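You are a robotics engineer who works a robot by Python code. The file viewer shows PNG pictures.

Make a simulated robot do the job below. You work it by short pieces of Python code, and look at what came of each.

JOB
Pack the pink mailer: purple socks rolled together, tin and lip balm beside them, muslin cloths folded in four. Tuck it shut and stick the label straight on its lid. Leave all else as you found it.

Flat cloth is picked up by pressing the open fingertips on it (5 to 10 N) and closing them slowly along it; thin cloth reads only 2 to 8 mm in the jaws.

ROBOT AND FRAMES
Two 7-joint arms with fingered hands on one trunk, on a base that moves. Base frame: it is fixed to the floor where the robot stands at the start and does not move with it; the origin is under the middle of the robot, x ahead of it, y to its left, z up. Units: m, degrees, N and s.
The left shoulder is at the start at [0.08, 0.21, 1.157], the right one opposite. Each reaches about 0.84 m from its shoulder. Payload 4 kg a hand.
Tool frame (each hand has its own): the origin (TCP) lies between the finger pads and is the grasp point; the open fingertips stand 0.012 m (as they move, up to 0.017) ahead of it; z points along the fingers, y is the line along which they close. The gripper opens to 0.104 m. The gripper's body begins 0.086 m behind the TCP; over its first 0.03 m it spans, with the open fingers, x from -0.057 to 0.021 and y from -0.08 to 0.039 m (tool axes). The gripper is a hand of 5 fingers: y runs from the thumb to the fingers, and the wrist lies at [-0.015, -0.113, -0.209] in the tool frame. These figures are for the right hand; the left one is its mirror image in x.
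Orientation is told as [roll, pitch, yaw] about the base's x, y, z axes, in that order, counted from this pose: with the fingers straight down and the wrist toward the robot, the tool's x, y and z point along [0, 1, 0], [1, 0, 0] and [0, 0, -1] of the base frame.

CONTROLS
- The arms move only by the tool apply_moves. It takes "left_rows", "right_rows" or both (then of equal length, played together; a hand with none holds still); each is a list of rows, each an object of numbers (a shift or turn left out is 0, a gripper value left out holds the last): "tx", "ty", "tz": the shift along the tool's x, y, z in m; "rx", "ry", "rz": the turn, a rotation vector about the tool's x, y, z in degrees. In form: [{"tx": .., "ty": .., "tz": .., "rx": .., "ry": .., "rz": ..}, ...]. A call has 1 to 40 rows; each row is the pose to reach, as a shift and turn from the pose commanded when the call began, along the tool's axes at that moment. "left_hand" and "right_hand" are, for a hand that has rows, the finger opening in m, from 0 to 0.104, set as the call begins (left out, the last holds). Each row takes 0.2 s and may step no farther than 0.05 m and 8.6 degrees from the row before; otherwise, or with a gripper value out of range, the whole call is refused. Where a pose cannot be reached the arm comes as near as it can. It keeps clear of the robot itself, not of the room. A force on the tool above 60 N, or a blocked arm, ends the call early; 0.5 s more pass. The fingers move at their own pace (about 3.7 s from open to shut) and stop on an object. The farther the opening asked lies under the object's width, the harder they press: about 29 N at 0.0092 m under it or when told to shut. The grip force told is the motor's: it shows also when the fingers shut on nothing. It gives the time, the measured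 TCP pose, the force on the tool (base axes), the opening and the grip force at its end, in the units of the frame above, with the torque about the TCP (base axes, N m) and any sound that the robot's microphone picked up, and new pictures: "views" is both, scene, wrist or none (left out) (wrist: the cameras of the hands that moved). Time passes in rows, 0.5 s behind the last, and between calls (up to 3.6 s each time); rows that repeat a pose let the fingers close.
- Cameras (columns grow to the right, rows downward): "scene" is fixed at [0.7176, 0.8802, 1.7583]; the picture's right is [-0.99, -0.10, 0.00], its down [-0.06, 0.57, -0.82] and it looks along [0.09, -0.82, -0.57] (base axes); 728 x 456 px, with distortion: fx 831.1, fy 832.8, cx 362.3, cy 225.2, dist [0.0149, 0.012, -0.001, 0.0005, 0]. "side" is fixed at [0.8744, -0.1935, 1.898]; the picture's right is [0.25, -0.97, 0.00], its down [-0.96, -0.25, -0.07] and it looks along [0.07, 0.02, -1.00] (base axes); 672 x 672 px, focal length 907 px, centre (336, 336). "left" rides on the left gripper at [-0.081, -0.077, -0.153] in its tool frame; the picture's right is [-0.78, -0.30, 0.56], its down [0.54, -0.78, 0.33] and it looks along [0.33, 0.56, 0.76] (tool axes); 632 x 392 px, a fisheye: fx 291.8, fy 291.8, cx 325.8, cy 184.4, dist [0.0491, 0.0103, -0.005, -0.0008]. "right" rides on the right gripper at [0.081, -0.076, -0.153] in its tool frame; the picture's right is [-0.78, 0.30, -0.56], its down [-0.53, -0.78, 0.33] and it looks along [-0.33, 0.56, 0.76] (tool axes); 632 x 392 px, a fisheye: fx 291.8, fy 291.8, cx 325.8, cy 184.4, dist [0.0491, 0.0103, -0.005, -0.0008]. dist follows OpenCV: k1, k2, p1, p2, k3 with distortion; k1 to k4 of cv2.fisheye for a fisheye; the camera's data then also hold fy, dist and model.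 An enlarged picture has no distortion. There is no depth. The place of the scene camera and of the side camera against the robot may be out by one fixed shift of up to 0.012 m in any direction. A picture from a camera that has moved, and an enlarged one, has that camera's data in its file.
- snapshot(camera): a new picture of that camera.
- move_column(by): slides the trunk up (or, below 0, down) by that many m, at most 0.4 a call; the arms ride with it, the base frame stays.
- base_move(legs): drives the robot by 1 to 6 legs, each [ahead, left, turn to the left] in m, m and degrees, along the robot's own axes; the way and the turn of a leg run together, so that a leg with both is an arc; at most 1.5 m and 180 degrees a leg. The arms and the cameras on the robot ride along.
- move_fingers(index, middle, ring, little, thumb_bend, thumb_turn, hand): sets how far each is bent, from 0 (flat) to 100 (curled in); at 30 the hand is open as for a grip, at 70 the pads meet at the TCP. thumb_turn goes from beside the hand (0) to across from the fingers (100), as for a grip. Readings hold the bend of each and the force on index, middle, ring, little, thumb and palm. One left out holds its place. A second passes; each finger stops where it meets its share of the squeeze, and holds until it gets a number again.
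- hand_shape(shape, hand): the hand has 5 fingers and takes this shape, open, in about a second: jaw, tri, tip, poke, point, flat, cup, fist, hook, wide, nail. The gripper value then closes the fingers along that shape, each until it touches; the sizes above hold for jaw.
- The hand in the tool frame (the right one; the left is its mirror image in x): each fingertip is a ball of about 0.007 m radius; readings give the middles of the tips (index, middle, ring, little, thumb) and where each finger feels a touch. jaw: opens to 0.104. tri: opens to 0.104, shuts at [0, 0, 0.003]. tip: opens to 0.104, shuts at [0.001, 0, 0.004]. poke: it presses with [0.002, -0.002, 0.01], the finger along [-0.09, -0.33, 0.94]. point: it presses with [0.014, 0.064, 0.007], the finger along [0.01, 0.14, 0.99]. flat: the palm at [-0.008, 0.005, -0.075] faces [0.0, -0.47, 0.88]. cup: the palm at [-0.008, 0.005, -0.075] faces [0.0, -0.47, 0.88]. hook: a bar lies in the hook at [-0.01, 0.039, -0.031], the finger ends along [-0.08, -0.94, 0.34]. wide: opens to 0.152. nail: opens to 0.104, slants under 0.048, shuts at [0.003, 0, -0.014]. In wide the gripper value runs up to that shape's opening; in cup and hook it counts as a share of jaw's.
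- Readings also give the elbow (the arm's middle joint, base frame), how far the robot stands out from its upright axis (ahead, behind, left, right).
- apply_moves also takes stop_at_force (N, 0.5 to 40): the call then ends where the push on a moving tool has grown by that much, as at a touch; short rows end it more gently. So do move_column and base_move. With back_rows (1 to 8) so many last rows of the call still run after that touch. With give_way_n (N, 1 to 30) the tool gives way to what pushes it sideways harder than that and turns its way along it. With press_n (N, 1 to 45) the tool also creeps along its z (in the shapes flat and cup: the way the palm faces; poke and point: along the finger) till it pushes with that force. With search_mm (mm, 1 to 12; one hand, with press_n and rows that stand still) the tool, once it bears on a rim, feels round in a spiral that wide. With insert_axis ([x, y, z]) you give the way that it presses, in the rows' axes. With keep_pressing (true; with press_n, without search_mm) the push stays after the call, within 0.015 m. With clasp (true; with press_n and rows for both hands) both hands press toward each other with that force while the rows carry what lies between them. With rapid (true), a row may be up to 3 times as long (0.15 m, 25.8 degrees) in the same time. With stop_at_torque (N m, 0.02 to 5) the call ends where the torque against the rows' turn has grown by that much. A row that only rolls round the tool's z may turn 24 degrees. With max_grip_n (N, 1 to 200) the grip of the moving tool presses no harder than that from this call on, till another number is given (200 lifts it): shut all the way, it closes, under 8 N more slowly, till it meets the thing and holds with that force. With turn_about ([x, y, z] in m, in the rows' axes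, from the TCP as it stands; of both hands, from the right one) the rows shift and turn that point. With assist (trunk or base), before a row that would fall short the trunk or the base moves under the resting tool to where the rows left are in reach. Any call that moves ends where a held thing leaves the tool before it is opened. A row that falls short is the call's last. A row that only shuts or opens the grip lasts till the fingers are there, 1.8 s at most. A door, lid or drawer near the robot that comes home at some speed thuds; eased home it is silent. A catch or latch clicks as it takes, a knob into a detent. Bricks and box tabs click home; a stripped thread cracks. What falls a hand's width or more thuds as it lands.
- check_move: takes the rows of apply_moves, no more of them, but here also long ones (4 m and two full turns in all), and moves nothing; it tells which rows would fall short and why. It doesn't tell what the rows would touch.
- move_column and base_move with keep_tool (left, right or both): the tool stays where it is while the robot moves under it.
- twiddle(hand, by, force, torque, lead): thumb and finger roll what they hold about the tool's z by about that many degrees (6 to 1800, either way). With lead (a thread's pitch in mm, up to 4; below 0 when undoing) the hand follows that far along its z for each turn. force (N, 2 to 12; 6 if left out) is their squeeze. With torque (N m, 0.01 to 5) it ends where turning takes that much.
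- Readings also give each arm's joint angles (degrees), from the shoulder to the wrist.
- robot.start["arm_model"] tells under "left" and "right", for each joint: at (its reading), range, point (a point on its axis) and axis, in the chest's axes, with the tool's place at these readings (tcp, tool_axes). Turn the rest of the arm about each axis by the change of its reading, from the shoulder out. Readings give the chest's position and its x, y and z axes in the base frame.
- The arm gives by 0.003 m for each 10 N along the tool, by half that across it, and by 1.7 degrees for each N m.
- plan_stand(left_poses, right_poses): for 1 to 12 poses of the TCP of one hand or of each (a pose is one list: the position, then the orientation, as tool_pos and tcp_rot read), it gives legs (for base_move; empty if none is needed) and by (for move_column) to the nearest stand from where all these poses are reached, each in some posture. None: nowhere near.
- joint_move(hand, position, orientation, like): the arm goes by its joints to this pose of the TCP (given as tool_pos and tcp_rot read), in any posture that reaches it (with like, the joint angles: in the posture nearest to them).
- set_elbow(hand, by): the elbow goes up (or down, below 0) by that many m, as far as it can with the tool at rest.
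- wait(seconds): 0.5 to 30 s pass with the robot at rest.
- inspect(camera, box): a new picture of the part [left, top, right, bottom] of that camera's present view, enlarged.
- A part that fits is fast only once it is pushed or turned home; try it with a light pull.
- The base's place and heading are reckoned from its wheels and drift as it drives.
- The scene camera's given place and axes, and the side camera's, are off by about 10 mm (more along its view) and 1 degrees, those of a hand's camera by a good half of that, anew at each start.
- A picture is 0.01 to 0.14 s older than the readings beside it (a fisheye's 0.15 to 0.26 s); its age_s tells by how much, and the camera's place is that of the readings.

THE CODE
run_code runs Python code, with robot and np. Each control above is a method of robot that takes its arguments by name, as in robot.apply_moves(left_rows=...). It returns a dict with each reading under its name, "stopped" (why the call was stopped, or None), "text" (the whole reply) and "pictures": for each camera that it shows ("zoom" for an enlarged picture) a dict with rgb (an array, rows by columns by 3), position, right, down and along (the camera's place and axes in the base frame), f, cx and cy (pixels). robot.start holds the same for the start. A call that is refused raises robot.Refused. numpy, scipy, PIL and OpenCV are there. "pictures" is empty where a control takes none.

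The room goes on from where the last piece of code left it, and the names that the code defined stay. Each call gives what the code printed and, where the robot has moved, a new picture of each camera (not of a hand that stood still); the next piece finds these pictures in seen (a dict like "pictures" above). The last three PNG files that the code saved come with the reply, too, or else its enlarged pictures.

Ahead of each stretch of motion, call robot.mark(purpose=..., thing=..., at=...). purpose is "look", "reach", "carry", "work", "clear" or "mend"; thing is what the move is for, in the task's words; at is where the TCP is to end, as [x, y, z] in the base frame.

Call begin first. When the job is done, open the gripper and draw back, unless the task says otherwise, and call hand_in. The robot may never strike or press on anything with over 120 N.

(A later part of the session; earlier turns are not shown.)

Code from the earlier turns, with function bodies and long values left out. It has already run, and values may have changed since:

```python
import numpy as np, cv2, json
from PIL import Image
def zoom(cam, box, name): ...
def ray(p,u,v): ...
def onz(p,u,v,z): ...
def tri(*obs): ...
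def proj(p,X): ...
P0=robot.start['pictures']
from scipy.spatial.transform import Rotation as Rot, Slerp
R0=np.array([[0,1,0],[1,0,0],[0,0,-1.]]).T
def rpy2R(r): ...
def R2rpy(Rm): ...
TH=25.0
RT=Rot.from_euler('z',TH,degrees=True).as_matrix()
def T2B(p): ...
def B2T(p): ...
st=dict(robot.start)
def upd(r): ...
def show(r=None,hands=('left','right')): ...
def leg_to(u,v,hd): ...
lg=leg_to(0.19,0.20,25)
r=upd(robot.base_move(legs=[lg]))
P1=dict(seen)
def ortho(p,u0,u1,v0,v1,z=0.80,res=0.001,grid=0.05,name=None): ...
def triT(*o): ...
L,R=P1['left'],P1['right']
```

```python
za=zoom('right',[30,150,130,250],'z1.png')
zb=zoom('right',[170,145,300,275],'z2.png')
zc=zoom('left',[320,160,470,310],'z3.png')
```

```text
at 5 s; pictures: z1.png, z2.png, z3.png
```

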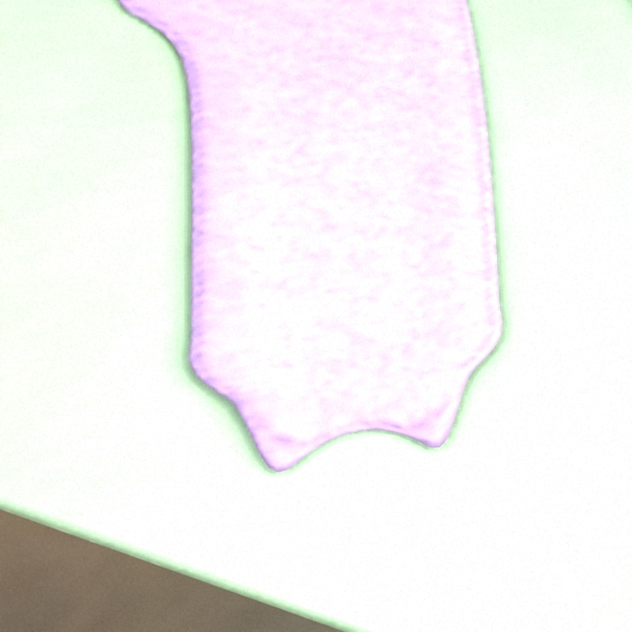

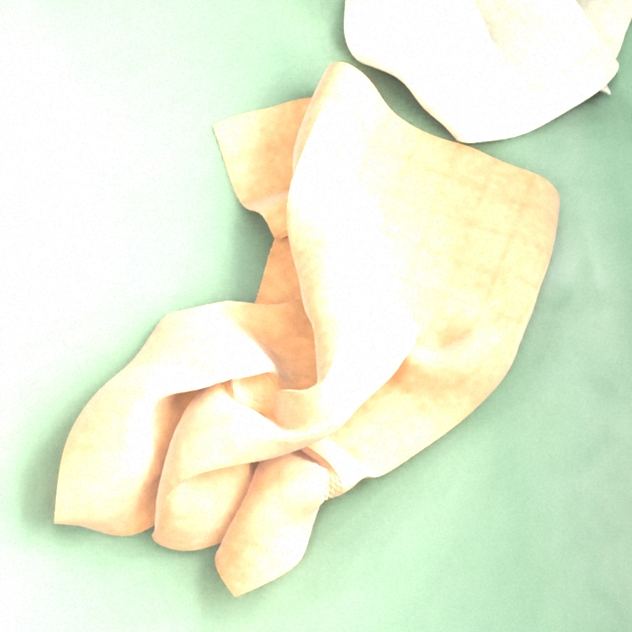

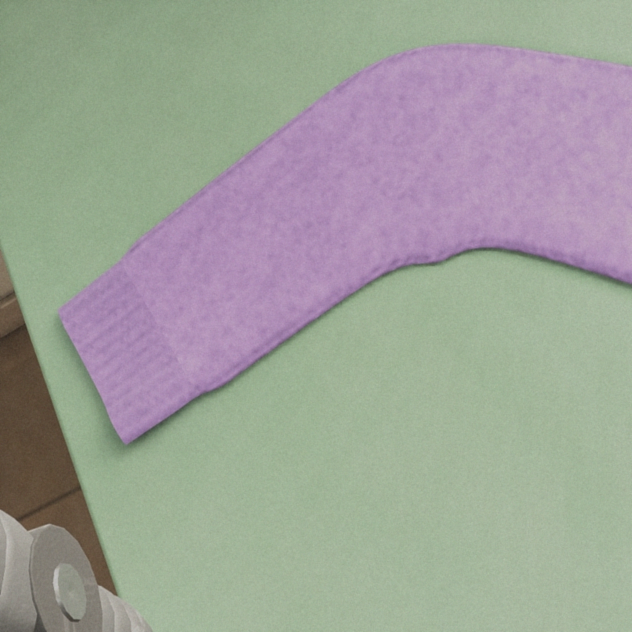

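```python
from scipy.optimize import least_squares
AM=robot.start['arm_model']
def rotm(a,deg):
    a=np.array(a,float); a/=np.linalg.norm(a); t=np.radians(deg)
    K=np.array([[0,-a[2],a[1]],[a[2],0,-a[0]],[-a[1],a[0],0]])
    return np.eye(3)+np.sin(t)*K+(1-np.cos(t))*K@K
def fk(h,q):
    m=AM[h]; Rm=np.eye(3); t=np.zeros(3); pts=[]
    for i in range(7):
        p=np.array(m['point'][i]); pts.append(Rm@p+t)
        Ri=rotm(m['axis'][i],q[i]-m['at'][i])
        t=Rm@(p-Ri@p)+t; Rm=Rm@Ri
    return Rm@np.array(m['tcp'])+t, Rm@np.array(m['tool_axes']).T, pts
def chestT(base=None):
    # base=(u,v,heading_rel_table,z) -> chest origin and axes in table frame
    if base is None:
        return B2T(st['chest position']), RT.T@np.array(st['chest axes']).T
    return np.array([base[0],base[1],base[3]]), rotm([0,0,1],base[2])
def ik(h,pT,RTl,base=None,q0=None,w=0.002):
    c,A=chestT(base); p=A.T@(np.array(pT)-c); Rg=A.T@RTl
    q0=np.array(q0 if q0 is not None else st[h+'_joint angles'],float)
    rg=np.array(AM[h]['range']); lo,hi=rg[:,0]+2,rg[:,1]-2
    q0=np.clip(q0,lo+0.1,hi-0.1)
    def f(q):
        P,Rm,_=fk(h,q)
        return np.r_[(P-p)*100,Rot.from_matrix(Rm@Rg.T).as_rotvec()*20,(q-q0)*w]
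    s_=least_squares(f,q0,bounds=(lo,hi))
    P,Rm,pts=fk(h,s_.x)
    return s_.x,np.linalg.norm(P-p),np.degrees(Rot.from_matrix(Rm@Rg.T).magnitude()),[c+A@x for x in pts]
def OR(yaw=0,tilt=0,side=0):
    # table-frame tool orientation: yaw about z; tilt>0: fingers point forward (wrist goes back/low); side>0: fingers point to the left of the hand
    return rotm([0,0,1],yaw)@rotm([0,1,0],-tilt)@rotm([1,0,0],side)@R0
def poseT(h): return B2T(st[h+'_tool_pos']), RT.T@rpy2R(st[h+'_tcp_rot'])
for h in('left','right'):
    c,A=chestT(); P,Rm,_=fk(h,st[h+'_joint angles']); print(c+A@P,poseT(h)[0])
L0,R0c=P0['left'],P0['right']
print('left leg foot',B2T(onz(L0,360,358,0)),'right foot',B2T(onz(R0c,228,215,0)),B2T(onz(L0,526,135,0)),'counter',B2T(onz(L0,560,115,0.0)),B2T(onz(R0c,268,245,0)))
for z in(1.22,1.30):
  for bu in (0.36,0.40):
    base=(bu,0.2,0,z); print(base)
    for h,p,o in [('left',(1.11,0.40,0.815),OR(-10)),('left',(0.815,0.42,0.82),OR(3)),('right',(0.945,0.15,0.815),OR(30)),('right',(0.71,0.13,0.82),OR(43)),('right',(0.71,0.13,0.83),OR(43,-60)),('right',(0.83,0.35,0.83),OR(95,-60)),('right',(0.83,0.35,0.83),OR(95,40))]:
        q,e,er,pts=ik(h,p,o,base); print('  ',h,p,q.round(0),round(e,4),round(er,1),'elbow',pts[3].round(2))
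```

```text
[0.6993 0.2965 1.1438] [0.7018 0.2953 1.1421]
[ 0.7092 -0.1143  1.1724] [ 0.7119 -0.1156  1.1707]
left leg foot [0.6663 0.4129 0.    ] right foot [ 0.6363 -0.7079  0.    ] [ 0.6589 -0.7224  0.    ] counter [ 0.5723 -0.8728  0.    ] [ 0.5211 -0.8911  0.    ]
(0.36, 0.2, 0, 1.22)
   left (1.11, 0.4, 0.815) [ -0.  69.  57.   6. -40. -37. -24.] 0.0001 0.0 elbow [0.71 0.39 1.1 ]
   left (0.815, 0.42, 0.82) [-53.   1.  58. 107.   0. -71.  -2.] 0.0 0.0 elbow [0.42 0.4  0.92]
   right (0.945, 0.15, 0.815) [ 23.  45. -67.  70.  36. -54.   8.] 0.0 0.0 elbow [ 0.62 -0.11  1.  ]
   right (0.71, 0.13, 0.82) [ 29. -15. -36. 117.  14. -76. -39.] 0.0 0.0 elbow [0.35 0.03 0.93]
   right (0.71, 0.13, 0.83) [   7.   50.  -74.   70.   53. -111.   15.] 0.0 0.0 elbow [ 0.66 -0.06  1.02]
   right (0.83, 0.35, 0.83) [-49.  73. -60.   4.  43. -84. -41.] 0.0228 7.8 elbow [0.64 0.19 1.12]
   right (0.83, 0.35, 0.83) [ -5.  36. -30.  44.  99. -67. -99.] 0.0 0.0 elbow [ 0.6  -0.    0.97]
(0.4, 0.2, 0, 1.22)
   left (1.11, 0.4, 0.815) [-14.  59.  60.  35. -28. -49. -36.] 0.0 0.0 elbow [0.72 0.33 1.06]
   left (0.815, 0.42, 0.82) [-42. -10.  41. 114.   3. -69.   6.] 0.0 0.0 elbow [0.42 0.45 0.93]
   right (0.945, 0.15, 0.815) [ 30.  40. -72.  80.  31. -57.  11.] 0.0 0.0 elbow [ 0.63 -0.12  0.99]
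   right (0.71, 0.13, 0.82) [ 21. -24. -28. 122.  13. -73. -41.] 0.0 0.0 elbow [0.35 0.03 0.95]
   right (0.71, 0.13, 0.83) [  11.   47.  -77.   79.   53. -113.   21.] 0.0 0.0 elbow [ 0.68 -0.07  1.01]
   right (0.83, 0.35, 0.83) [-52.  72. -59.   4.  44. -88. -38.] 0.0131 4.5 elbow [0.66 0.2  1.12]
   right (0.83, 0.35, 0.83) [  1.  29. -38.  56.  98. -64. -95.] 0.0 0.0 elbow [ 0.61 -0.02  0.95]
(0.36, 0.2, 0, 1.3)
   left (1.11, 0.4, 0.815) [  0.  62.  59.   4. -39. -25. -27.] 0.0206 3.8 elbow [0.7  0.39 1.15]
   left (0.815, 0.42, 0.82) [-48.  -5.  48.  94.   1. -54.   3.] 0.0 0.0 elbow [0.4  0.43 1.  ]
   right (0.945, 0.15, 0.815) [ 20.  41. -68.  57.  36. -41.   4.] 0.0 0.0 elbow [ 0.61 -0.09  1.07]
   right (0.71, 0.13, 0.82) [ 27. -18. -30. 103.  18. -61. -48.] 0.0 0.0 elbow [0.34 0.03 1.02]
   right (0.71, 0.13, 0.83) [   3.   45.  -74.   58.   48. -100.   10.] 0.0 0.0 elbow [ 0.64 -0.04  1.08]
   right (0.83, 0.35, 0.83) [-49.  66. -60.   4.  43. -74. -39.] 0.0343 11.6 elbow [0.63 0.18 1.17]
   right (0.83, 0.35, 0.83) [ -16.   42.  -13.   14.   98.  -71. -121.] 0.0001 0.0 elbow [0.62 0.04 1.07]
(0.4, 0.2, 0, 1.3)
   left (1.11, 0.4, 0.815) [ -3.  59.  60.  12. -34. -32. -33.] 0.0001 0.0 elbow [0.73 0.38 1.14]
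   left (0.815, 0.42, 0.82) [-40. -14.  36. 101.   2. -53.  11.] 0.0 0.0 elbow [0.4  0.46 1.01]
   right (0.945, 0.15, 0.815) [ 27.  35. -72.  68.  29. -45.   8.] 0.0 0.0 elbow [ 0.62 -0.1   1.05]
   right (0.71, 0.13, 0.82) [ 20. -26. -23. 108.  18. -58. -50.] 0.0 0.0 elbow [0.34 0.03 1.04]
   right (0.71, 0.13, 0.83) [   8.   41.  -79.   67.   47. -102.   15.] 0.0 0.0 elbow [ 0.66 -0.06  1.07]
   right (0.83, 0.35, 0.83) [-52.  65. -60.   4.  44. -77. -36.] 0.0248 8.4 elbow [0.66 0.19 1.16]
   right (0.83, 0.35, 0.83) [ -10.   31.  -26.   34.  102.  -66. -114.] 0.0 0.0 elbow [0.62 0.01 1.03]
at 5 s; pictures: none, as the robot has not moved
```

```python
LOG=[]
def keep(pics,tag=''):
    for k,p in pics.items():
        LOG.append(dict(cam=k,p=p,tag=tag,clock=st['clock'],base=list(st['robot x, y, heading']),
                        pose={h:poseT(h) for h in('left','right')}))
def path(h,wps,v=0.035,w=7.0,start=None,ease=True):
    """wps: list of (posT,RT) ; returns list of poses, steps <= v m and w deg"""
    p0,R0_=start or poseT(h)
    P=[np.array(p0,float)];Rs=[R0_]
    for p,Rm in wps:
        P.append(np.array(p,float) if p is not None else P[-1]); Rs.append(Rm if Rm is not None else Rs[-1])
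    cost=[max(np.linalg.norm(P[i+1]-P[i])/v,np.degrees(Rot.from_matrix(Rs[i+1]@Rs[i].T).magnitude())/w,1e-6) for i in range(len(P)-1)]
    return P,Rs,np.r_[0,np.cumsum(cost)]
def sample(P,Rs,c,s):
    i=min(np.searchsorted(c,s,side='right')-1,len(P)-2); f=np.clip((s-c[i])/(c[i+1]-c[i]),0,1)
    rv=Rot.from_matrix(Rs[i+1]@Rs[i].T).as_rotvec()
    return P[i]+f*(P[i+1]-P[i]), Rot.from_rotvec(rv*f).as_matrix()@Rs[i]
def torows(h,poses,start=None):
    p0,R0_=start or poseT(h); rows=[]
    for p,Rm in poses:
        t=R0_.T@(p-p0); rv=np.degrees(Rot.from_matrix(R0_.T@Rm).as_rotvec())
        rows.append(dict(tx=float(t[0]),ty=float(t[1]),tz=float(t[2]),rx=float(rv[0]),ry=float(rv[1]),rz=float(rv[2])))
    return rows
def plan(left=None,right=None,v=0.035,w=7.0,sync=True):
    hs={h:path(h,x,v,w) for h,x in(('left',left),('right',right)) if x}
    if len(hs)==2 and sync and len(left)==len(right):
        d=np.maximum(np.diff(hs['left'][2]),np.diff(hs['right'][2])); c=np.r_[0,np.cumsum(d)]
        hs={h:(x[0],x[1],c) for h,x in hs.items()}
    n=max(1,int(np.ceil(max(x[2][-1] for x in hs.values())-1e-6)))
    fr=np.arange(1,n+1)/n
    if n>=4:  # ease in and out
        wts=np.r_[0.5,np.ones(n-1),0.5]; fr=np.cumsum(wts)/wts.sum()
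    return {h:[sample(*x,f*x[2][-1]) for f in fr] for h,x in hs.items()}
def check(ps):
    r=robot.check_move(**{h+'_rows':torows(h,p) for h,p in ps.items()}); return r['text']
def run(ps,lh=None,rh=None,hold=0,quiet=False,**kw):
    a={h+'_rows':torows(h,list(p)+[p[-1]]*hold) for h,p in ps.items()}
    if lh is not None:a['left_hand']=lh
    if rh is not None:a['right_hand']=rh
    r=upd(robot.apply_moves(**a,**kw))
    if r['pictures']: keep(r['pictures'])
    if not quiet:
        show(r,hands=list(ps))
        for h,p in ps.items():
            e=np.linalg.norm(poseT(h)[0]-p[-1][0]); er=np.degrees(Rot.from_matrix(poseT(h)[1]@p[-1][1].T).magnitude())
            if e>0.003 or er>1.5: print('   off target',h,round(e,4),round(er,1))
        extra=[l for l in r['text'].split('\n') if not l.startswith(('left_','right_','clock','trunk travel','robot x','stands out','chest '))]
        if extra: print('   ',extra)
    return r
def go(left=None,right=None,v=0.035,w=7.0,sync=True,**kw):
    return run(plan(left,right,v,w,sync),**kw)
def mark(purpose,thing,pT): robot.mark(purpose=purpose,thing=thing,at=[round(float(x),4) for x in T2B(pT)])
def drive(u,v,hd=25,**kw):
    r=upd(robot.base_move(legs=[leg_to(u,v,hd)],**kw)); show(r); return r
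keep(P1,'p1')
mark('reach','purple socks',(1.10,0.40,0.82))
drive(0.41,0.16)
```

```text
t 7.4 stopped: None
  left T [0.9162 0.2586 1.1422] rot [0.0, 0.2, 25.1] F [-0.4, -1.3, -0.4] open 0.1037 grip 0.0 ff [0.0, 0.0, 0.1, 0.0, 0.0, 0.0] elbowT [0.6177 0.1511 1.148 ] q [-55.8, 60.4, 51.1, 106.0, -46.9, -97.8, -21.9]
  right T [ 0.9288 -0.1523  1.1706] rot [0.2, 0.2, 24.9] F [0.4, 0.8, -1.1] open 0.1037 grip 0.1 ff [0.1, 0.0, 0.0, 0.0, 0.0, 0.0] elbowT [ 0.6277 -0.2795  1.173 ] q [55.6, 66.0, -48.0, 100.6, 51.3, -98.3, 19.7]
  base T [0.4129 0.1599] 25.1 chest z 1.3074
at 7 s; pictures: scene, right, left, side
```

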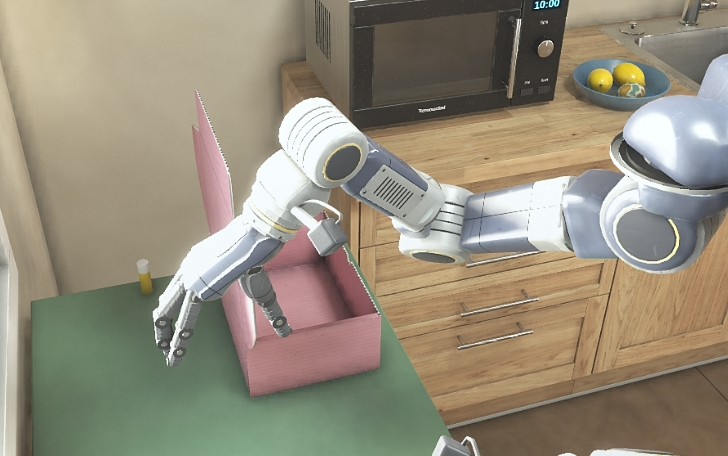

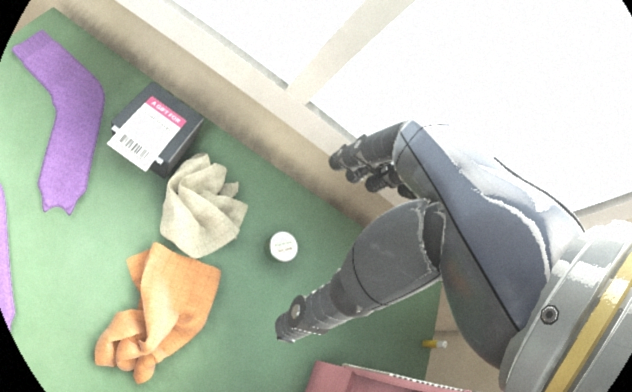

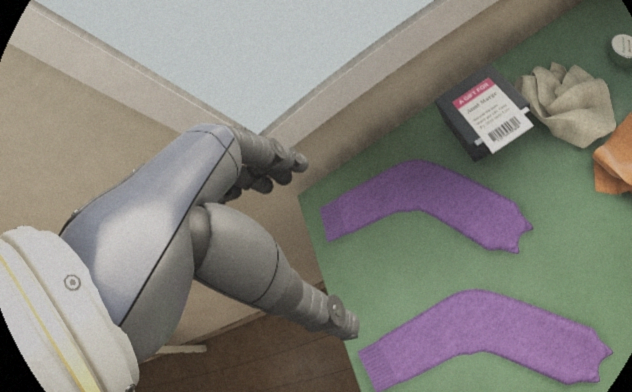

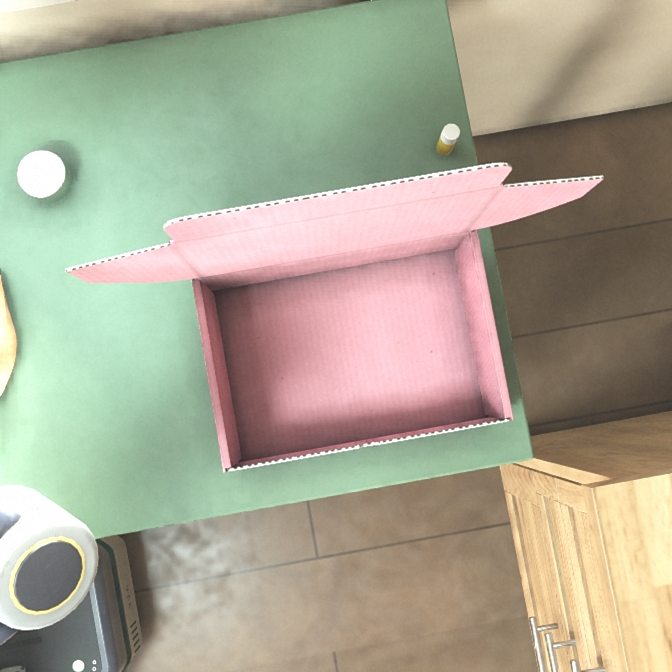

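```python
P2=dict(seen); keep(P2,'p2')
L2,R2=P2['left'],P2['right']; L1,R1=P1['left'],P1['right']
print('B toe r',triT((L2,533,228),(R2,70,214),(L1,477,118),(R1,159,130)))
print('B toe l',triT((L2,518,252),(R2,44,211),(L1,466,138),(R1,137,128)))
print('B cuff far',triT((L2,320,208),(R2,42,31),(L1,305,131)))
print('B cuff near',triT((L2,330,240),(R2,12,50),(L1,311,153),(R1,97,7)))
a=ortho(L2,0.6,1.3,-0.3,0.55,z=0.812); b=ortho(R2,0.6,1.3,-0.3,0.55,z=0.812)
Image.fromarray(a).save('o1.png');Image.fromarray(b).save('o2.png')
zz=zoom('right',[150,140,260,270],'z1.png')
```

```text
B toe r (array([0.8962, 0.0973, 0.8197]), [0.0061, 0.0036, 0.0037, 0.0062])
B toe l (array([0.8765, 0.1356, 0.8173]), [0.0073, 0.0052, 0.0039, 0.0072])
B cuff far (array([1.1365, 0.4162, 0.824 ]), [0.0038, 0.0048, 0.0025])
B cuff near (array([1.0612, 0.4218, 0.8216]), [0.0059, 0.0038, 0.0061, 0.0094])
at 7 s; pictures: o1.png, o2.png, z1.png
```

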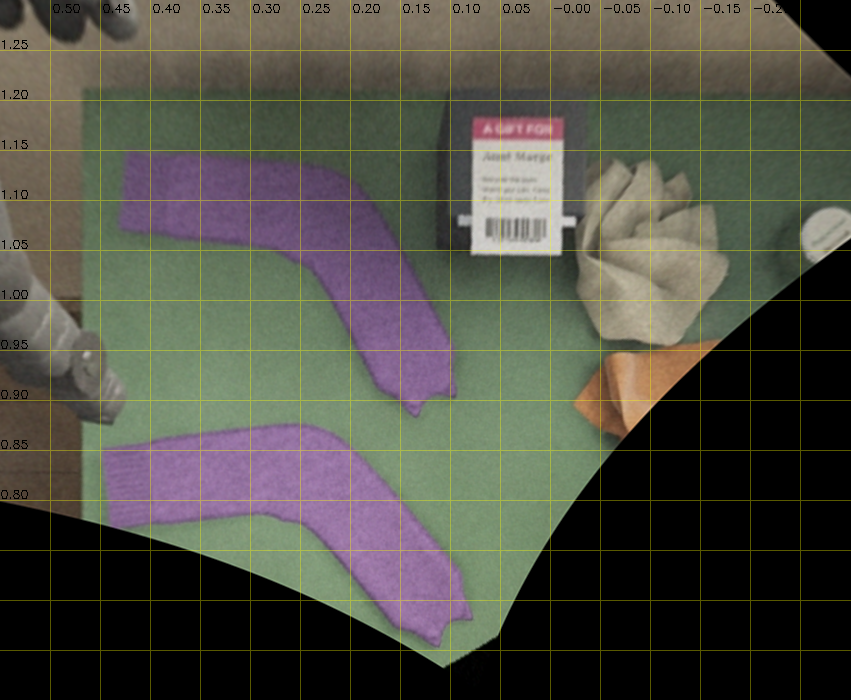

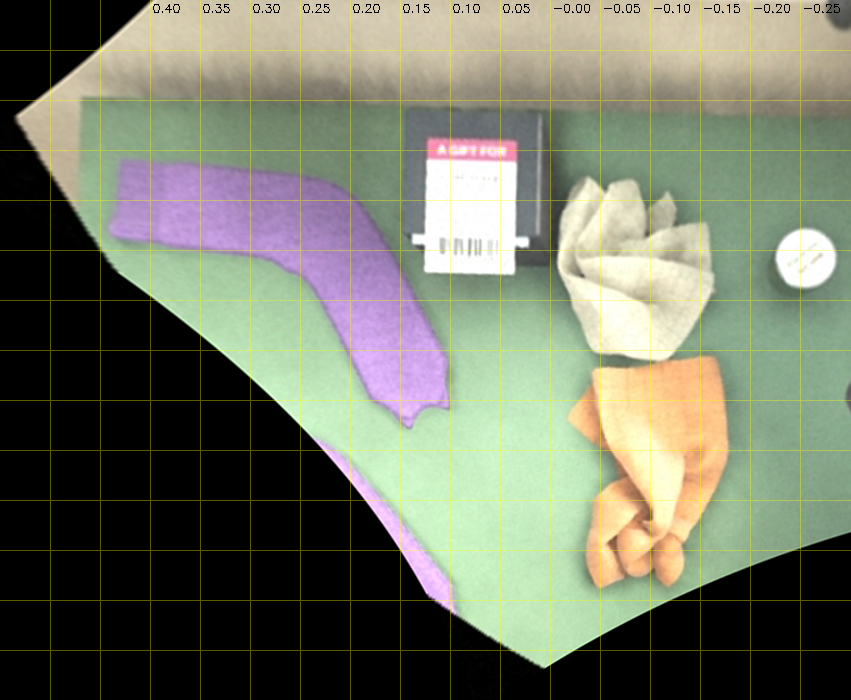

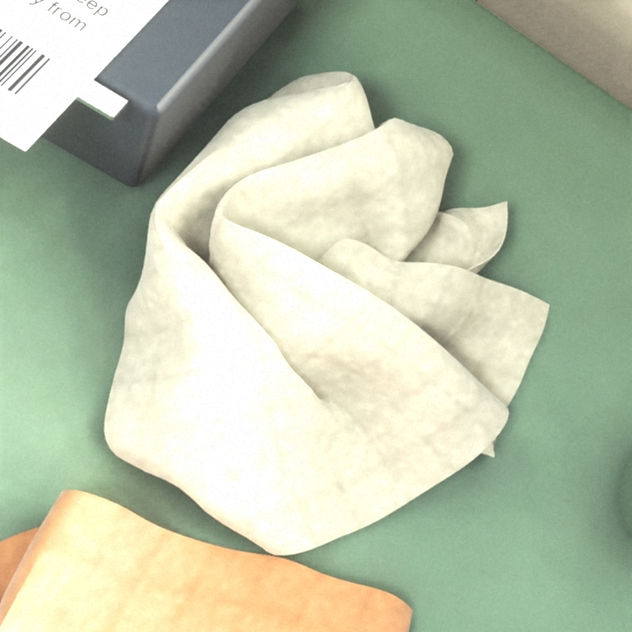

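```python
gL=np.array([1.103,0.390,0.86]); gR=np.array([0.932,0.142,0.86])
ps=plan(left=[((1.03,0.35,0.98),OR(-3)),(gL,OR(-5))],right=[((0.93,0.08,1.0),OR(18)),(gR,OR(28))])
print(check(ps))
mark('reach','purple socks',gL)
r=run(ps,lh=0.042,rh=0.042)
print(st['left_fingertips'],st['right_fingertips'])
```

```text
every row is in reach
left fingertips at the last pose, as now bent (base frame): [[0.89, 0.834, 0.858], [0.885, 0.85, 0.857], [0.88, 0.867, 0.861], [0.872, 0.88, 0.88], [0.778, 0.8, 0.859]]
right fingertips at the last pose, as now bent (base frame): [[0.813, 0.573, 0.858], [0.827, 0.564, 0.857], [0.841, 0.553, 0.861], [0.852, 0.543, 0.88], [0.748, 0.476, 0.859]]
t 11.4 stopped: None
  left T [1.1025 0.3913 0.8605] rot [-0.1, -0.2, 19.9] F [-0.7, -1.3, -0.4] open 0.0419 grip 0.1 ff [0.0, 0.1, 0.0, 0.0, 0.0, 0.1] elbowT [0.7134 0.3018 1.121 ] q [-12.7, 53.5, 58.9, 38.0, -23.3, -45.1, -35.9]
  right T [0.9316 0.1429 0.8613] rot [-0.2, -0.2, 52.9] F [-0.5, -0.1, -0.2] open 0.0414 grip 0.0 ff [0.0, 0.0, 0.0, 0.0, 0.0, 0.0] elbowT [ 0.6358 -0.1486  1.065 ] q [27.6, 36.9, -78.1, 78.9, 21.9, -53.2, 23.3]
  base T [0.4128 0.1598] 25.1 chest z 1.3077
    ["left joints allow a turn about the tool's z of: [30.0, -60.0]", "right joints allow a turn about the tool's z of: [130.0, -110.0]"]
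[[-0.0061, 0.0284, 0.0042], [0.01, 0.0288, 0.0037], [0.0266, 0.0294, 0.0], [0.0428, 0.0306, -0.0113], [0.0001, -0.0296, 0.0035]] [[0.0058, 0.0273, 0.0034], [-0.0109, 0.0283, 0.0047], [-0.0266, 0.0288, -0.0001], [-0.0418, 0.0322, -0.0118], [0.0001, -0.0285, 0.0031]]
at 11 s; pictures: scene, right, left, side
```

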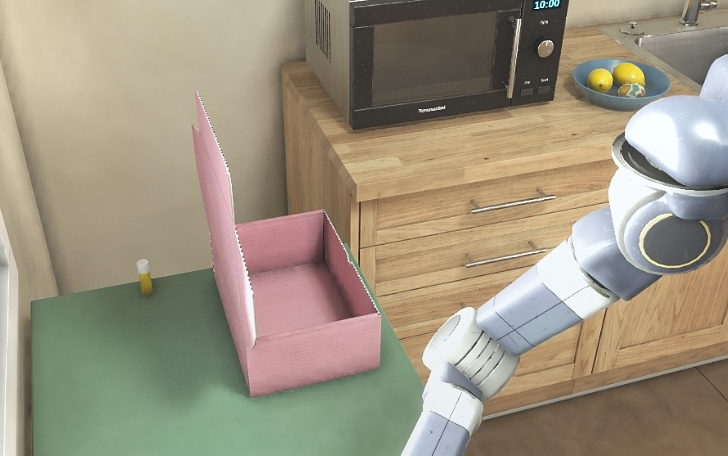

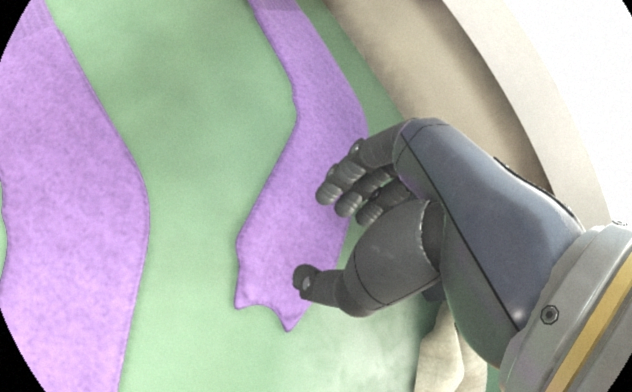

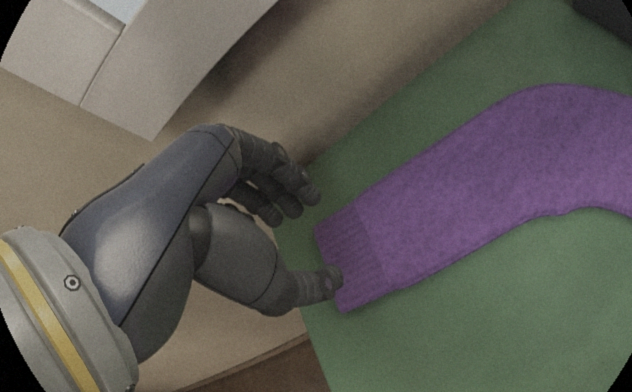

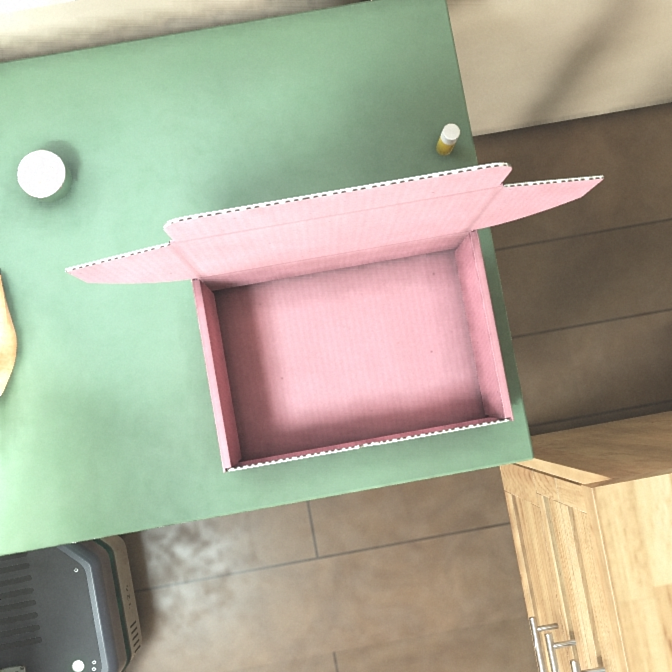

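```python
P3=dict(seen); keep(P3,'p3')
L3,R3=P3['left'],P3['right']
def tipsB(h):
    p=np.array(st[h+'_tool_pos']); Rm=rpy2R(st[h+'_tcp_rot']); return p+np.array(st[h+'_fingertips'])@Rm.T
def tipsT(h): return tipsB(h)@RT
def purple(p):
    im=cv2.GaussianBlur(p['rgb'].astype(np.float32),(0,0),0.8)
    return ((im[...,0]+im[...,2])/2-im[...,1])/(im.mean(2)+10)
from skimage import measure
```

```text
Traceback (most recent call last):
  File "code13", line 10, in <module>
    from skimage import measure
ModuleNotFoundError: No module named 'skimage'
at 11 s; pictures: none, as the robot has not moved
```

```python
from scipy.spatial import cKDTree
def rays(p,uv):
    uv=np.array(uv,float); f=p['f']; fy=p.get('fy',f)
    x=(uv[:,0]-p['cx'])/f; y=(uv[:,1]-p['cy'])/fy
    if p.get('model')=='fisheye':
        rd=np.hypot(x,y); k=p['dist']; th=rd.copy()
        for i in range(15):
            th-=(th*(1+k[0]*th**2+k[1]*th**4+k[2]*th**6+k[3]*th**8)-rd)/(1+3*k[0]*th**2+5*k[1]*th**4+7*k[2]*th**6+9*k[3]*th**8)
        return np.stack([np.sin(th)*x/np.maximum(rd,1e-9),np.sin(th)*y/np.maximum(rd,1e-9),np.cos(th)],1)
    d=np.stack([x,y,np.ones_like(x)],1); return d/np.linalg.norm(d,axis=1)[:,None]
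def camR(p):
    M=np.array([p['right'],p['down'],p['along']],float).T
    U,_,Vt=np.linalg.svd(M); return U@Vt
def sockedges(p):
    s_=purple(p); up=3
    big=cv2.resize(s_,None,fx=up,fy=up,interpolation=cv2.INTER_CUBIC)
    pv=np.median(s_[s_>0.15]); gv=np.median(s_[s_<-0.12]); thr=(pv+gv)/2
    m=(big>max(thr,0.03)).astype(np.uint8)
    green=cv2.dilate((big<-0.10).astype(np.uint8),np.ones((15,15),np.uint8))
    cs,_=cv2.findContours(m,cv2.RETR_EXTERNAL,cv2.CHAIN_APPROX_NONE); out=[]
    for c in cs:
        if cv2.contourArea(c)<6000: continue
        c=c[:,0]; ok=green[c[:,1],c[:,0]]>0
        c=(c[ok]+0.5)/up-0.5
        ok=(c[:,0]>4)&(c[:,0]<627)&(c[:,1]>4)&(c[:,1]<387)&(np.hypot(c[:,0]-325,c[:,1]-184)<330)
        out.append(c[ok])
    return np.vstack(out)
views=[('left',L1,0),('right',R1,0),('left',L2,1),('right',R2,1),('left',L3,1),('right',R3,1)]
E=[rays(p,sockedges(p)) for h,p,b in views]
def corr(p,x):
    q=dict(p); M=camR(p); M2=M@Rot.from_rotvec(np.radians(x[:3])).as_matrix()
    q['position']=np.array(p['position'])+M@(np.array(x[3:6])*0.001); q['right'],q['down'],q['along']=M2.T; return q
def plane(i,x):
    h,p,b=views[i]; q=corr(p,x[:6] if h=='left' else x[6:12]); d=E[i]@camR(q).T; o=q['position']
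    X=o+d*((0.8+x[12]*0.001-o[2])/d[:,2])[:,None]; X=X@RT
    if b==0:
        X=X@rotm([0,0,1],x[15]).T+np.array([x[13],x[14],0])*0.001
    return X[:,:2]
x=np.zeros(16); x[12]=12
ftips=[('left',L3,tipsB('left')[[0,4]],np.array([[312,197],[334,279]])),('right',R3,tipsB('right')[[0,4]],np.array([[326,196],[303,277]]))]
for h,p,X,uv in ftips: print(h,proj(p,X))
for it in range(12):
    Xs=[plane(i,x) for i in range(6)]; pairs=[]
    for i in range(6):
        for j in range(6):
            if i==j: continue
            idx=np.arange(0,len(Xs[i]),9); dd,jj=cKDTree(Xs[j]).query(Xs[i][idx]); ok=dd<(0.02 if it<4 else 0.005)
            idx,jj=idx[ok],jj[ok]; a=np.clip(jj-6,0,len(Xs[j])-1); b=np.clip(jj+6,0,len(Xs[j])-1); t=Xs[j][b]-Xs[j][a]; ln=np.linalg.norm(t,axis=1); ok=(ln<0.02)&(ln>1e-4)
            n=np.stack([-t[:,1],t[:,0]],1)[ok]/ln[ok,None]; pairs.append((i,j,idx[ok],jj[ok],n))
    def f(x):
        Xs=[plane(i,x) for i in range(6)]
        r=[((Xs[i][a]-Xs[j][b])*n).sum(1)*1000/6 for i,j,a,b,n in pairs]
        r.append(x[[0,1,2,6,7,8]]/0.5); r.append(x[[3,4,5,9,10,11]]/3.5); r.append(x[13:15]/3); r.append(x[15:]/0.3)
        return np.concatenate(r)
    s_=least_squares(f,x); x=s_.x
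print(x, 'rms mm',np.sqrt(np.mean((s_.fun[:-15]*6)**2)))
for (h,p,X,uv),xx in zip(ftips,(x[:6],x[6:12])): print(h,proj(corr(p,xx),X))
im=np.full((650,500,3),255,np.uint8)
for i,c in enumerate([(255,0,0),(0,160,0),(0,0,255),(200,200,0),(0,0,0),(255,0,255)]):
    for u,v in plane(i,x):
        yy,xx=int((1.25-u)*1000),int((0.5-v)*1000)
        if 0<=yy<650 and 0<=xx<500: im[yy,xx]=c
Image.fromarray(im).save('o1.png')
def crop(p,box,k=4,pts=None,name=None):
    im=cv2.resize(p['rgb'][box[1]:box[3],box[0]:box[2]],None,fx=k,fy=k,interpolation=cv2.INTER_CUBIC)
    if pts is not None:
        for u,v in pts: cv2.circle(im,(int((u-box[0]+.5)*k),int((v-box[1]+.5)*k)),3,(255,0,0),-1)
    if name: Image.fromarray(im).save(name)
    return im
a=crop(L3,(240,150,380,310),4,proj(corr(L3,x[:6]),tipsB('left'))); b=crop(R3,(270,150,410,310),4,proj(corr(R3,x[6:12]),tipsB('right')))
Image.fromarray(np.hstack([a,b])).save('o2.png')
```

```text
left [[322.6184 200.6788]
 [341.8573 281.6176]]
right [[331.1059 200.4008]
 [312.4324 278.2246]]
[-0.3039  0.4421  0.1942  2.1594  3.4748 -1.5659  0.3771  0.544  -0.747
  3.377  -0.2747  1.2049  9.0246 -0.4485 -0.3694  0.0162] rms mm 0.46776053310417065
left [[317.3595 194.0825]
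 [336.3757 273.8686]]
right [[323.2479 202.8037]
 [302.8457 280.9208]]
at 11 s; pictures: o1.png, o2.png
```

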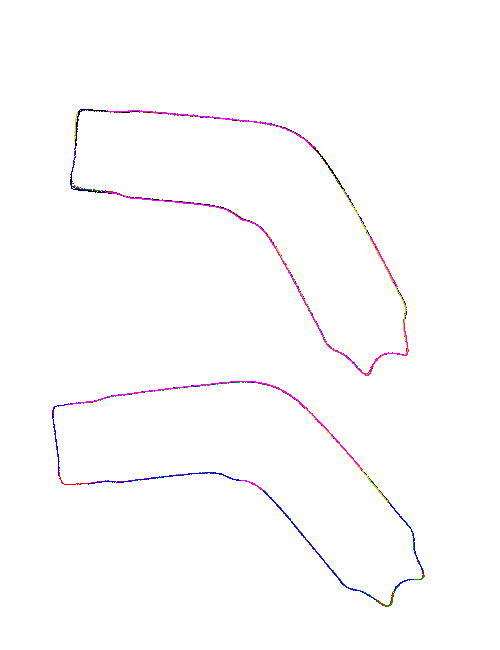

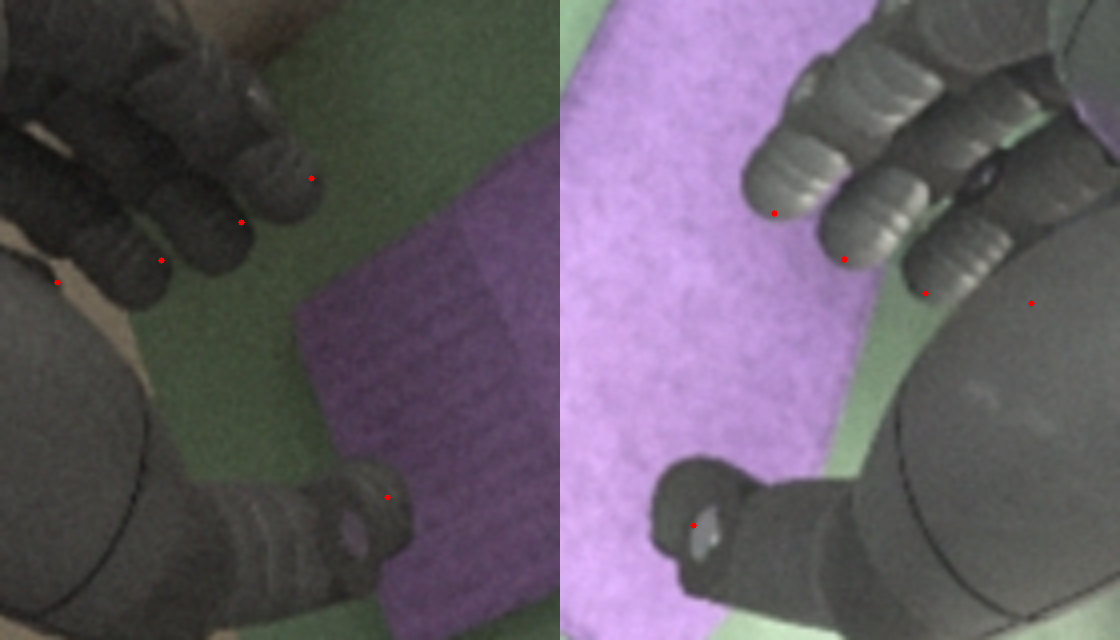

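```python
FT=[(L3,tipsB('left')[[0,1,2,4]],np.array([[309.8,194.8],[293.3,208.3],[273.3,217.5],[331.5,275.8]]),0),(R3,tipsB('right')[[0,1,2,4]],np.array([[326.5,193.8],[344.5,206.5],[364.5,215.5],[304.8,276]]),6)]
def f2(y):
    x=y[:16]; r=[f(x)]
    for p,X,uv,o in FT: r.append((proj(corr(p,x[o:o+6]),X+np.array([0,0,y[16]*0.001]))-uv).ravel()/3)
    r.append([y[16]/4]); return np.concatenate(r)
s_=least_squares(f2,np.r_[x,0]); y=s_.x; print(y, s_.fun[-17:]*3)
x=y[:16]; CAL={'left':x[:6].copy(),'right':x[6:12].copy()}
def C(cam,p=None): 
    p=p if p is not None else seen[cam]
    return corr(p,CAL[cam]) if cam in CAL else p
ALL=np.vstack([plane(i,x) for i in range(6)])
SA=ALL[(ALL[:,0]<0.872)]; SB=ALL[(ALL[:,0]>0.873)]
# rigid fit B->A
def fitBA(z):
    Q=(SB[::20]-[1.02,0.25])@rotm([0,0,1],z[2])[:2,:2].T+z[:2]
    return cKDTree(SA).query(Q)[0]
s_=least_squares(fitBA,[0.77,0.25,12],loss='soft_l1',f_scale=0.003); BA=s_.x; print(BA,np.mean(s_.fun))
def B2A(p): return (np.array(p[:2])-[1.02,0.25])@rotm([0,0,1],BA[2])[:2,:2].T+BA[:2]
print('cuff',SB[SB[:,1]>0.39].min(0),SB[SB[:,1]>0.39].max(0),'toe',SB[SB[:,0].argmin()],SB[SB[:,1].argmin()])
gL=np.array([1.102,0.388,0.828]); gR=np.array([0.928,0.140,0.828])
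print(B2A(gL),B2A(gR))
r=go(left=[(gL,OR(-5))],right=[(gR,OR(28))],v=0.015,stop_at_force=6)
r=run({'left':[poseT('left')],'right':[poseT('right')]},hold=4,press_n=6)
print(tipsT('left'),tipsT('right'))
```

```text
[-0.3227  0.4649  0.3433  4.8898  1.9378 -1.7486  0.3358  0.6565 -0.613
  3.3465  2.6664  2.2528  7.8087 -0.2937 -0.0301  0.0204  3.3375] [ 0.7938 -0.0283 -0.2322 -2.3379 -0.1461 -2.0226 -2.4014 -0.1442 -0.915
  3.1444 -1.3416  2.3885 -0.7383  2.1917  0.4901  0.2746  2.5032]
[ 0.7604  0.2563 12.0057] 0.0004912356361312712
cuff [1.0571 0.39  ] [1.1409 0.4268] toe [ 0.873  -0.4894] [ 0.8797 -0.5543]
[0.8119 0.4083] [0.6933 0.1295]
t 13.4 stopped: None
  left T [1.1012 0.3881 0.8276] rot [0.0, 0.3, 19.9] F [-0.9, 0.6, 0.7] open 0.0419 grip 0.1 ff [0.1, 0.1, 0.1, 0.1, 0.0, 0.1] elbowT [0.7158 0.3117 1.121 ] q [-10.1, 53.5, 60.6, 30.4, -26.0, -39.0, -35.5]
  right T [0.9274 0.1404 0.8279] rot [0.2, 0.2, 53.0] F [0.3, 0.3, 0.7] open 0.0414 grip 0.0 ff [0.0, 0.0, 0.1, 0.0, 0.0, 0.0] elbowT [ 0.6281 -0.1461  1.059 ] q [27.9, 35.0, -79.8, 74.4, 21.2, -48.0, 22.9]
  base T [0.4128 0.1598] 25.1 chest z 1.3072
    ["left joints allow a turn about the tool's z of: [30.0, -50.0]", "right joints allow a turn about the tool's z of: [120.0, -100.0]"]
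t 14.7 stopped: None
  left T [1.1019 0.388  0.8168] rot [0.0, 0.3, 19.9] F [-0.6, -2.0, 1.5] open 0.0419 grip 0.0 ff [0.0, 0.0, 0.1, 0.0, 0.0, 0.0] elbowT [0.7178 0.3185 1.121 ] q [-8.5, 53.5, 60.1, 26.8, -26.6, -36.6, -34.9]
  right T [0.9276 0.1402 0.8205] rot [0.2, 0.2, 53.0] F [-0.4, 0.3, 0.9] open 0.0414 grip 0.0 ff [0.0, 0.1, 0.1, 0.0, 0.0, 0.1] elbowT [ 0.6267 -0.1444  1.058 ] q [27.6, 34.5, -79.8, 73.1, 20.9, -46.8, 22.7]
  base T [0.4128 0.1598] 25.1 chest z 1.3072
   off target left 0.0108 0.0
   off target right 0.0074 0.0
    ["left joints allow a turn about the tool's z of: [20.0, -50.0]", "right joints allow a turn about the tool's z of: [120.0, -100.0]"]
[[1.1296 0.3794 0.8125]
 [1.1315 0.3954 0.8129]
 [1.1335 0.4118 0.8166]
 [1.1362 0.4279 0.8279]
 [1.0724 0.3907 0.8135]] [[0.9489 0.1582 0.817 ]
 [0.9577 0.1439 0.8157]
 [0.9655 0.1303 0.8204]
 [0.9757 0.1184 0.832 ]
 [0.9023 0.1269 0.8175]]
at 15 s; pictures: scene, right, left, side
```

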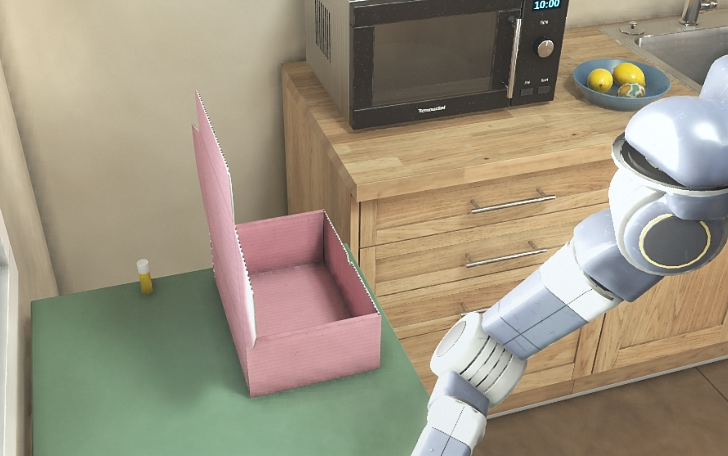

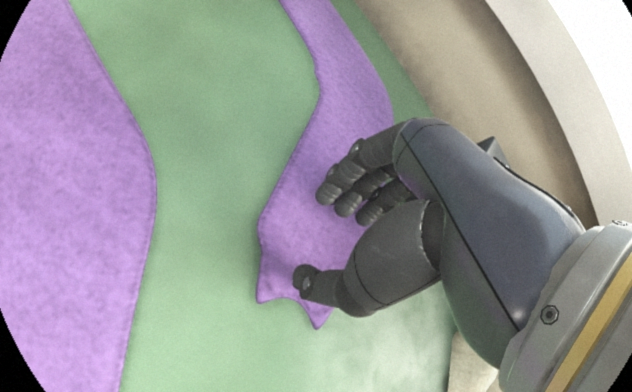

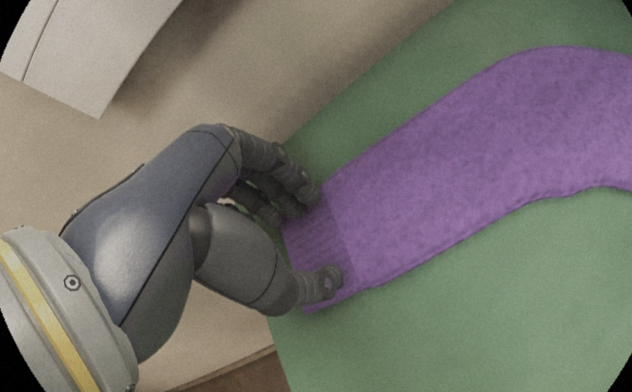

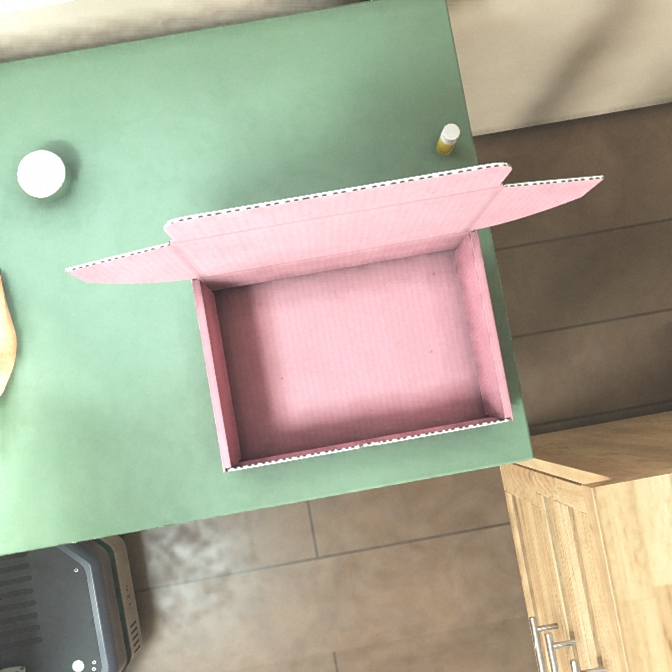

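```python
def still(hs,n,**kw): return run({h:[poseT(h)] for h in hs},hold=n-1,**kw)
r=still(('left','right'),8,press_n=7)
print(tipsT('left'),tipsT('right'))
```

```text
t 16.5 stopped: None
  left T [1.1023 0.3881 0.813 ] rot [0.1, -0.2, 20.0] F [-0.5, -1.1, 6.5] open 0.0421 grip 0.1 ff [0.1, 0.0, 0.1, 0.0, 0.1, 0.0] elbowT [0.7186 0.3225 1.121 ] q [-7.5, 53.6, 59.8, 24.8, -26.7, -34.8, -34.7]
  right T [0.9282 0.1408 0.8122] rot [0.2, -0.2, 53.0] F [0.7, -1.4, 7.0] open 0.0407 grip 0.0 ff [0.0, 0.0, 0.0, 0.1, 0.0, 0.1] elbowT [ 0.6262 -0.1408  1.057 ] q [26.8, 34.1, -79.5, 71.1, 20.4, -44.8, 22.7]
  base T [0.4128 0.1598] 25.1 chest z 1.3073
   off target left 0.0038 0.5
   off target right 0.0083 0.4
    ["left joints allow a turn about the tool's z of: [20.0, -50.0]", "right joints allow a turn about the tool's z of: [120.0, -90.0]"]
[[1.1301 0.3796 0.8089]
 [1.1319 0.3956 0.8094]
 [1.1339 0.412  0.8131]
 [1.1365 0.4281 0.8245]
 [1.0728 0.3908 0.8094]] [[0.9496 0.1591 0.8083]
 [0.9583 0.1445 0.8076]
 [0.9661 0.1309 0.8123]
 [0.9762 0.119  0.824 ]
 [0.903  0.1276 0.809 ]]
at 17 s; pictures: scene, right, left, side
```

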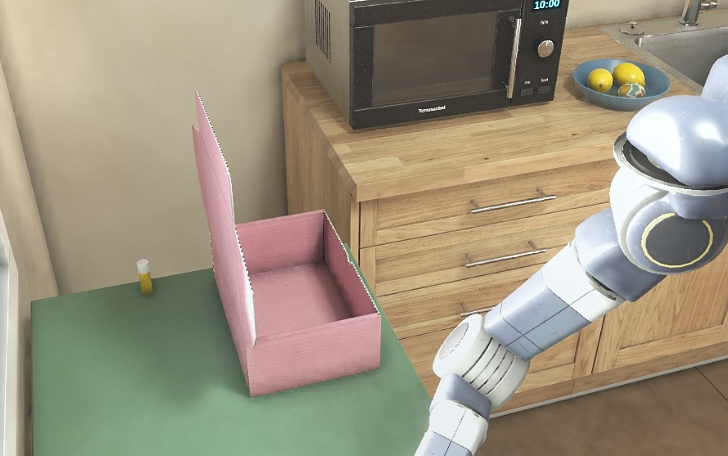

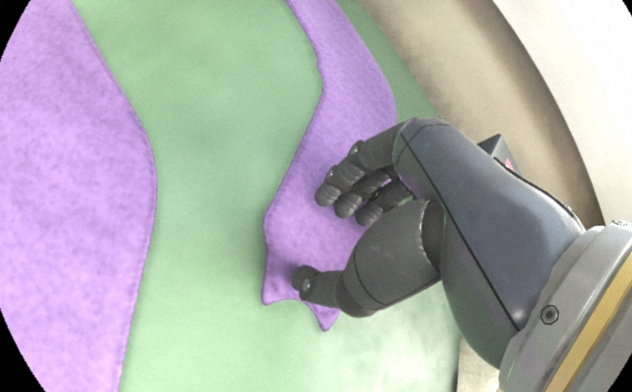

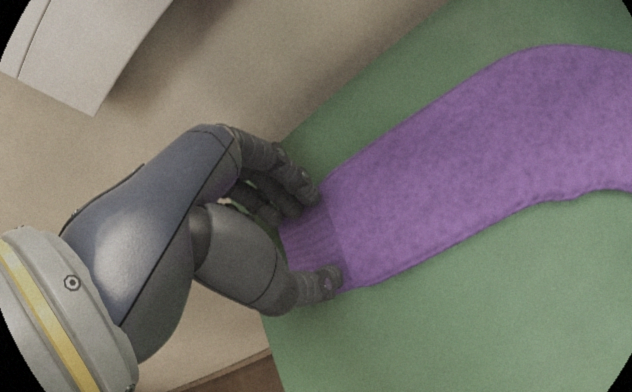

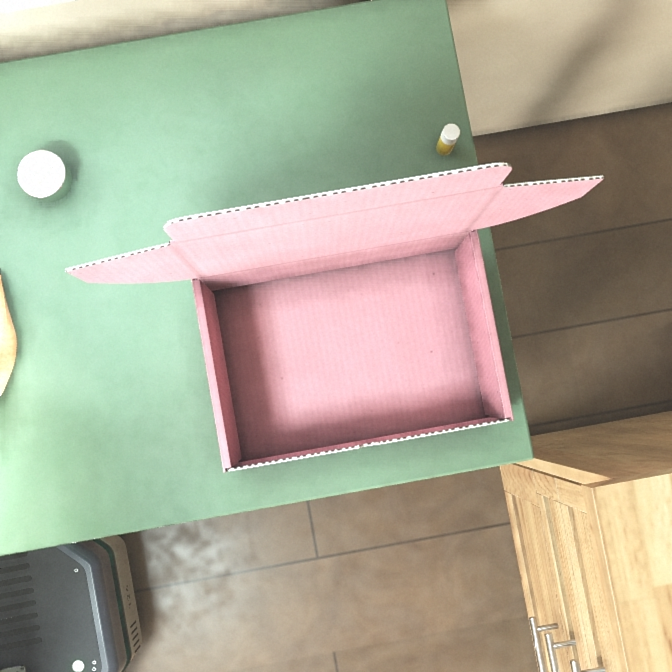

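```python
r=still(('left','right'),10,press_n=7,lh=0.0,rh=0.0)
print(tipsT('left'),tipsT('right'))
```

```text
t 21.4 stopped: None
  left T [1.1022 0.3872 0.8137] rot [-0.1, 0.0, 19.9] F [-0.8, -3.2, 6.3] open 0.0 grip 28.8 ff [0.0, 0.0, 0.0, 0.0, 0.1, 0.1] elbowT [0.7204 0.3239 1.122 ] q [-7.2, 53.8, 59.6, 24.3, -27.0, -35.0, -34.4]
  right T [0.9274 0.141  0.8122] rot [0.1, 0.0, 53.0] F [-0.7, -2.0, 6.9] open 0.0 grip 29.0 ff [0.1, 0.1, 0.0, 0.1, 0.0, 0.0] elbowT [ 0.6262 -0.1408  1.057 ] q [26.7, 34.1, -79.4, 71.1, 20.5, -45.0, 22.6]
  base T [0.4128 0.1598] 25.1 chest z 1.3073
    ["left joints allow a turn about the tool's z of: [20.0, -50.0]", "right joints allow a turn about the tool's z of: [120.0, -90.0]"]
[[1.1062 0.3795 0.8083]
 [1.1067 0.3997 0.8089]
 [1.1037 0.4135 0.8127]
 [1.107  0.4303 0.8256]
 [1.0955 0.3892 0.81  ]] [[0.9254 0.148  0.8083]
 [0.9345 0.1364 0.8079]
 [0.9412 0.1159 0.8117]
 [0.9485 0.1033 0.8241]
 [0.9212 0.1355 0.8091]]
at 21 s; pictures: scene, right, left, side
```

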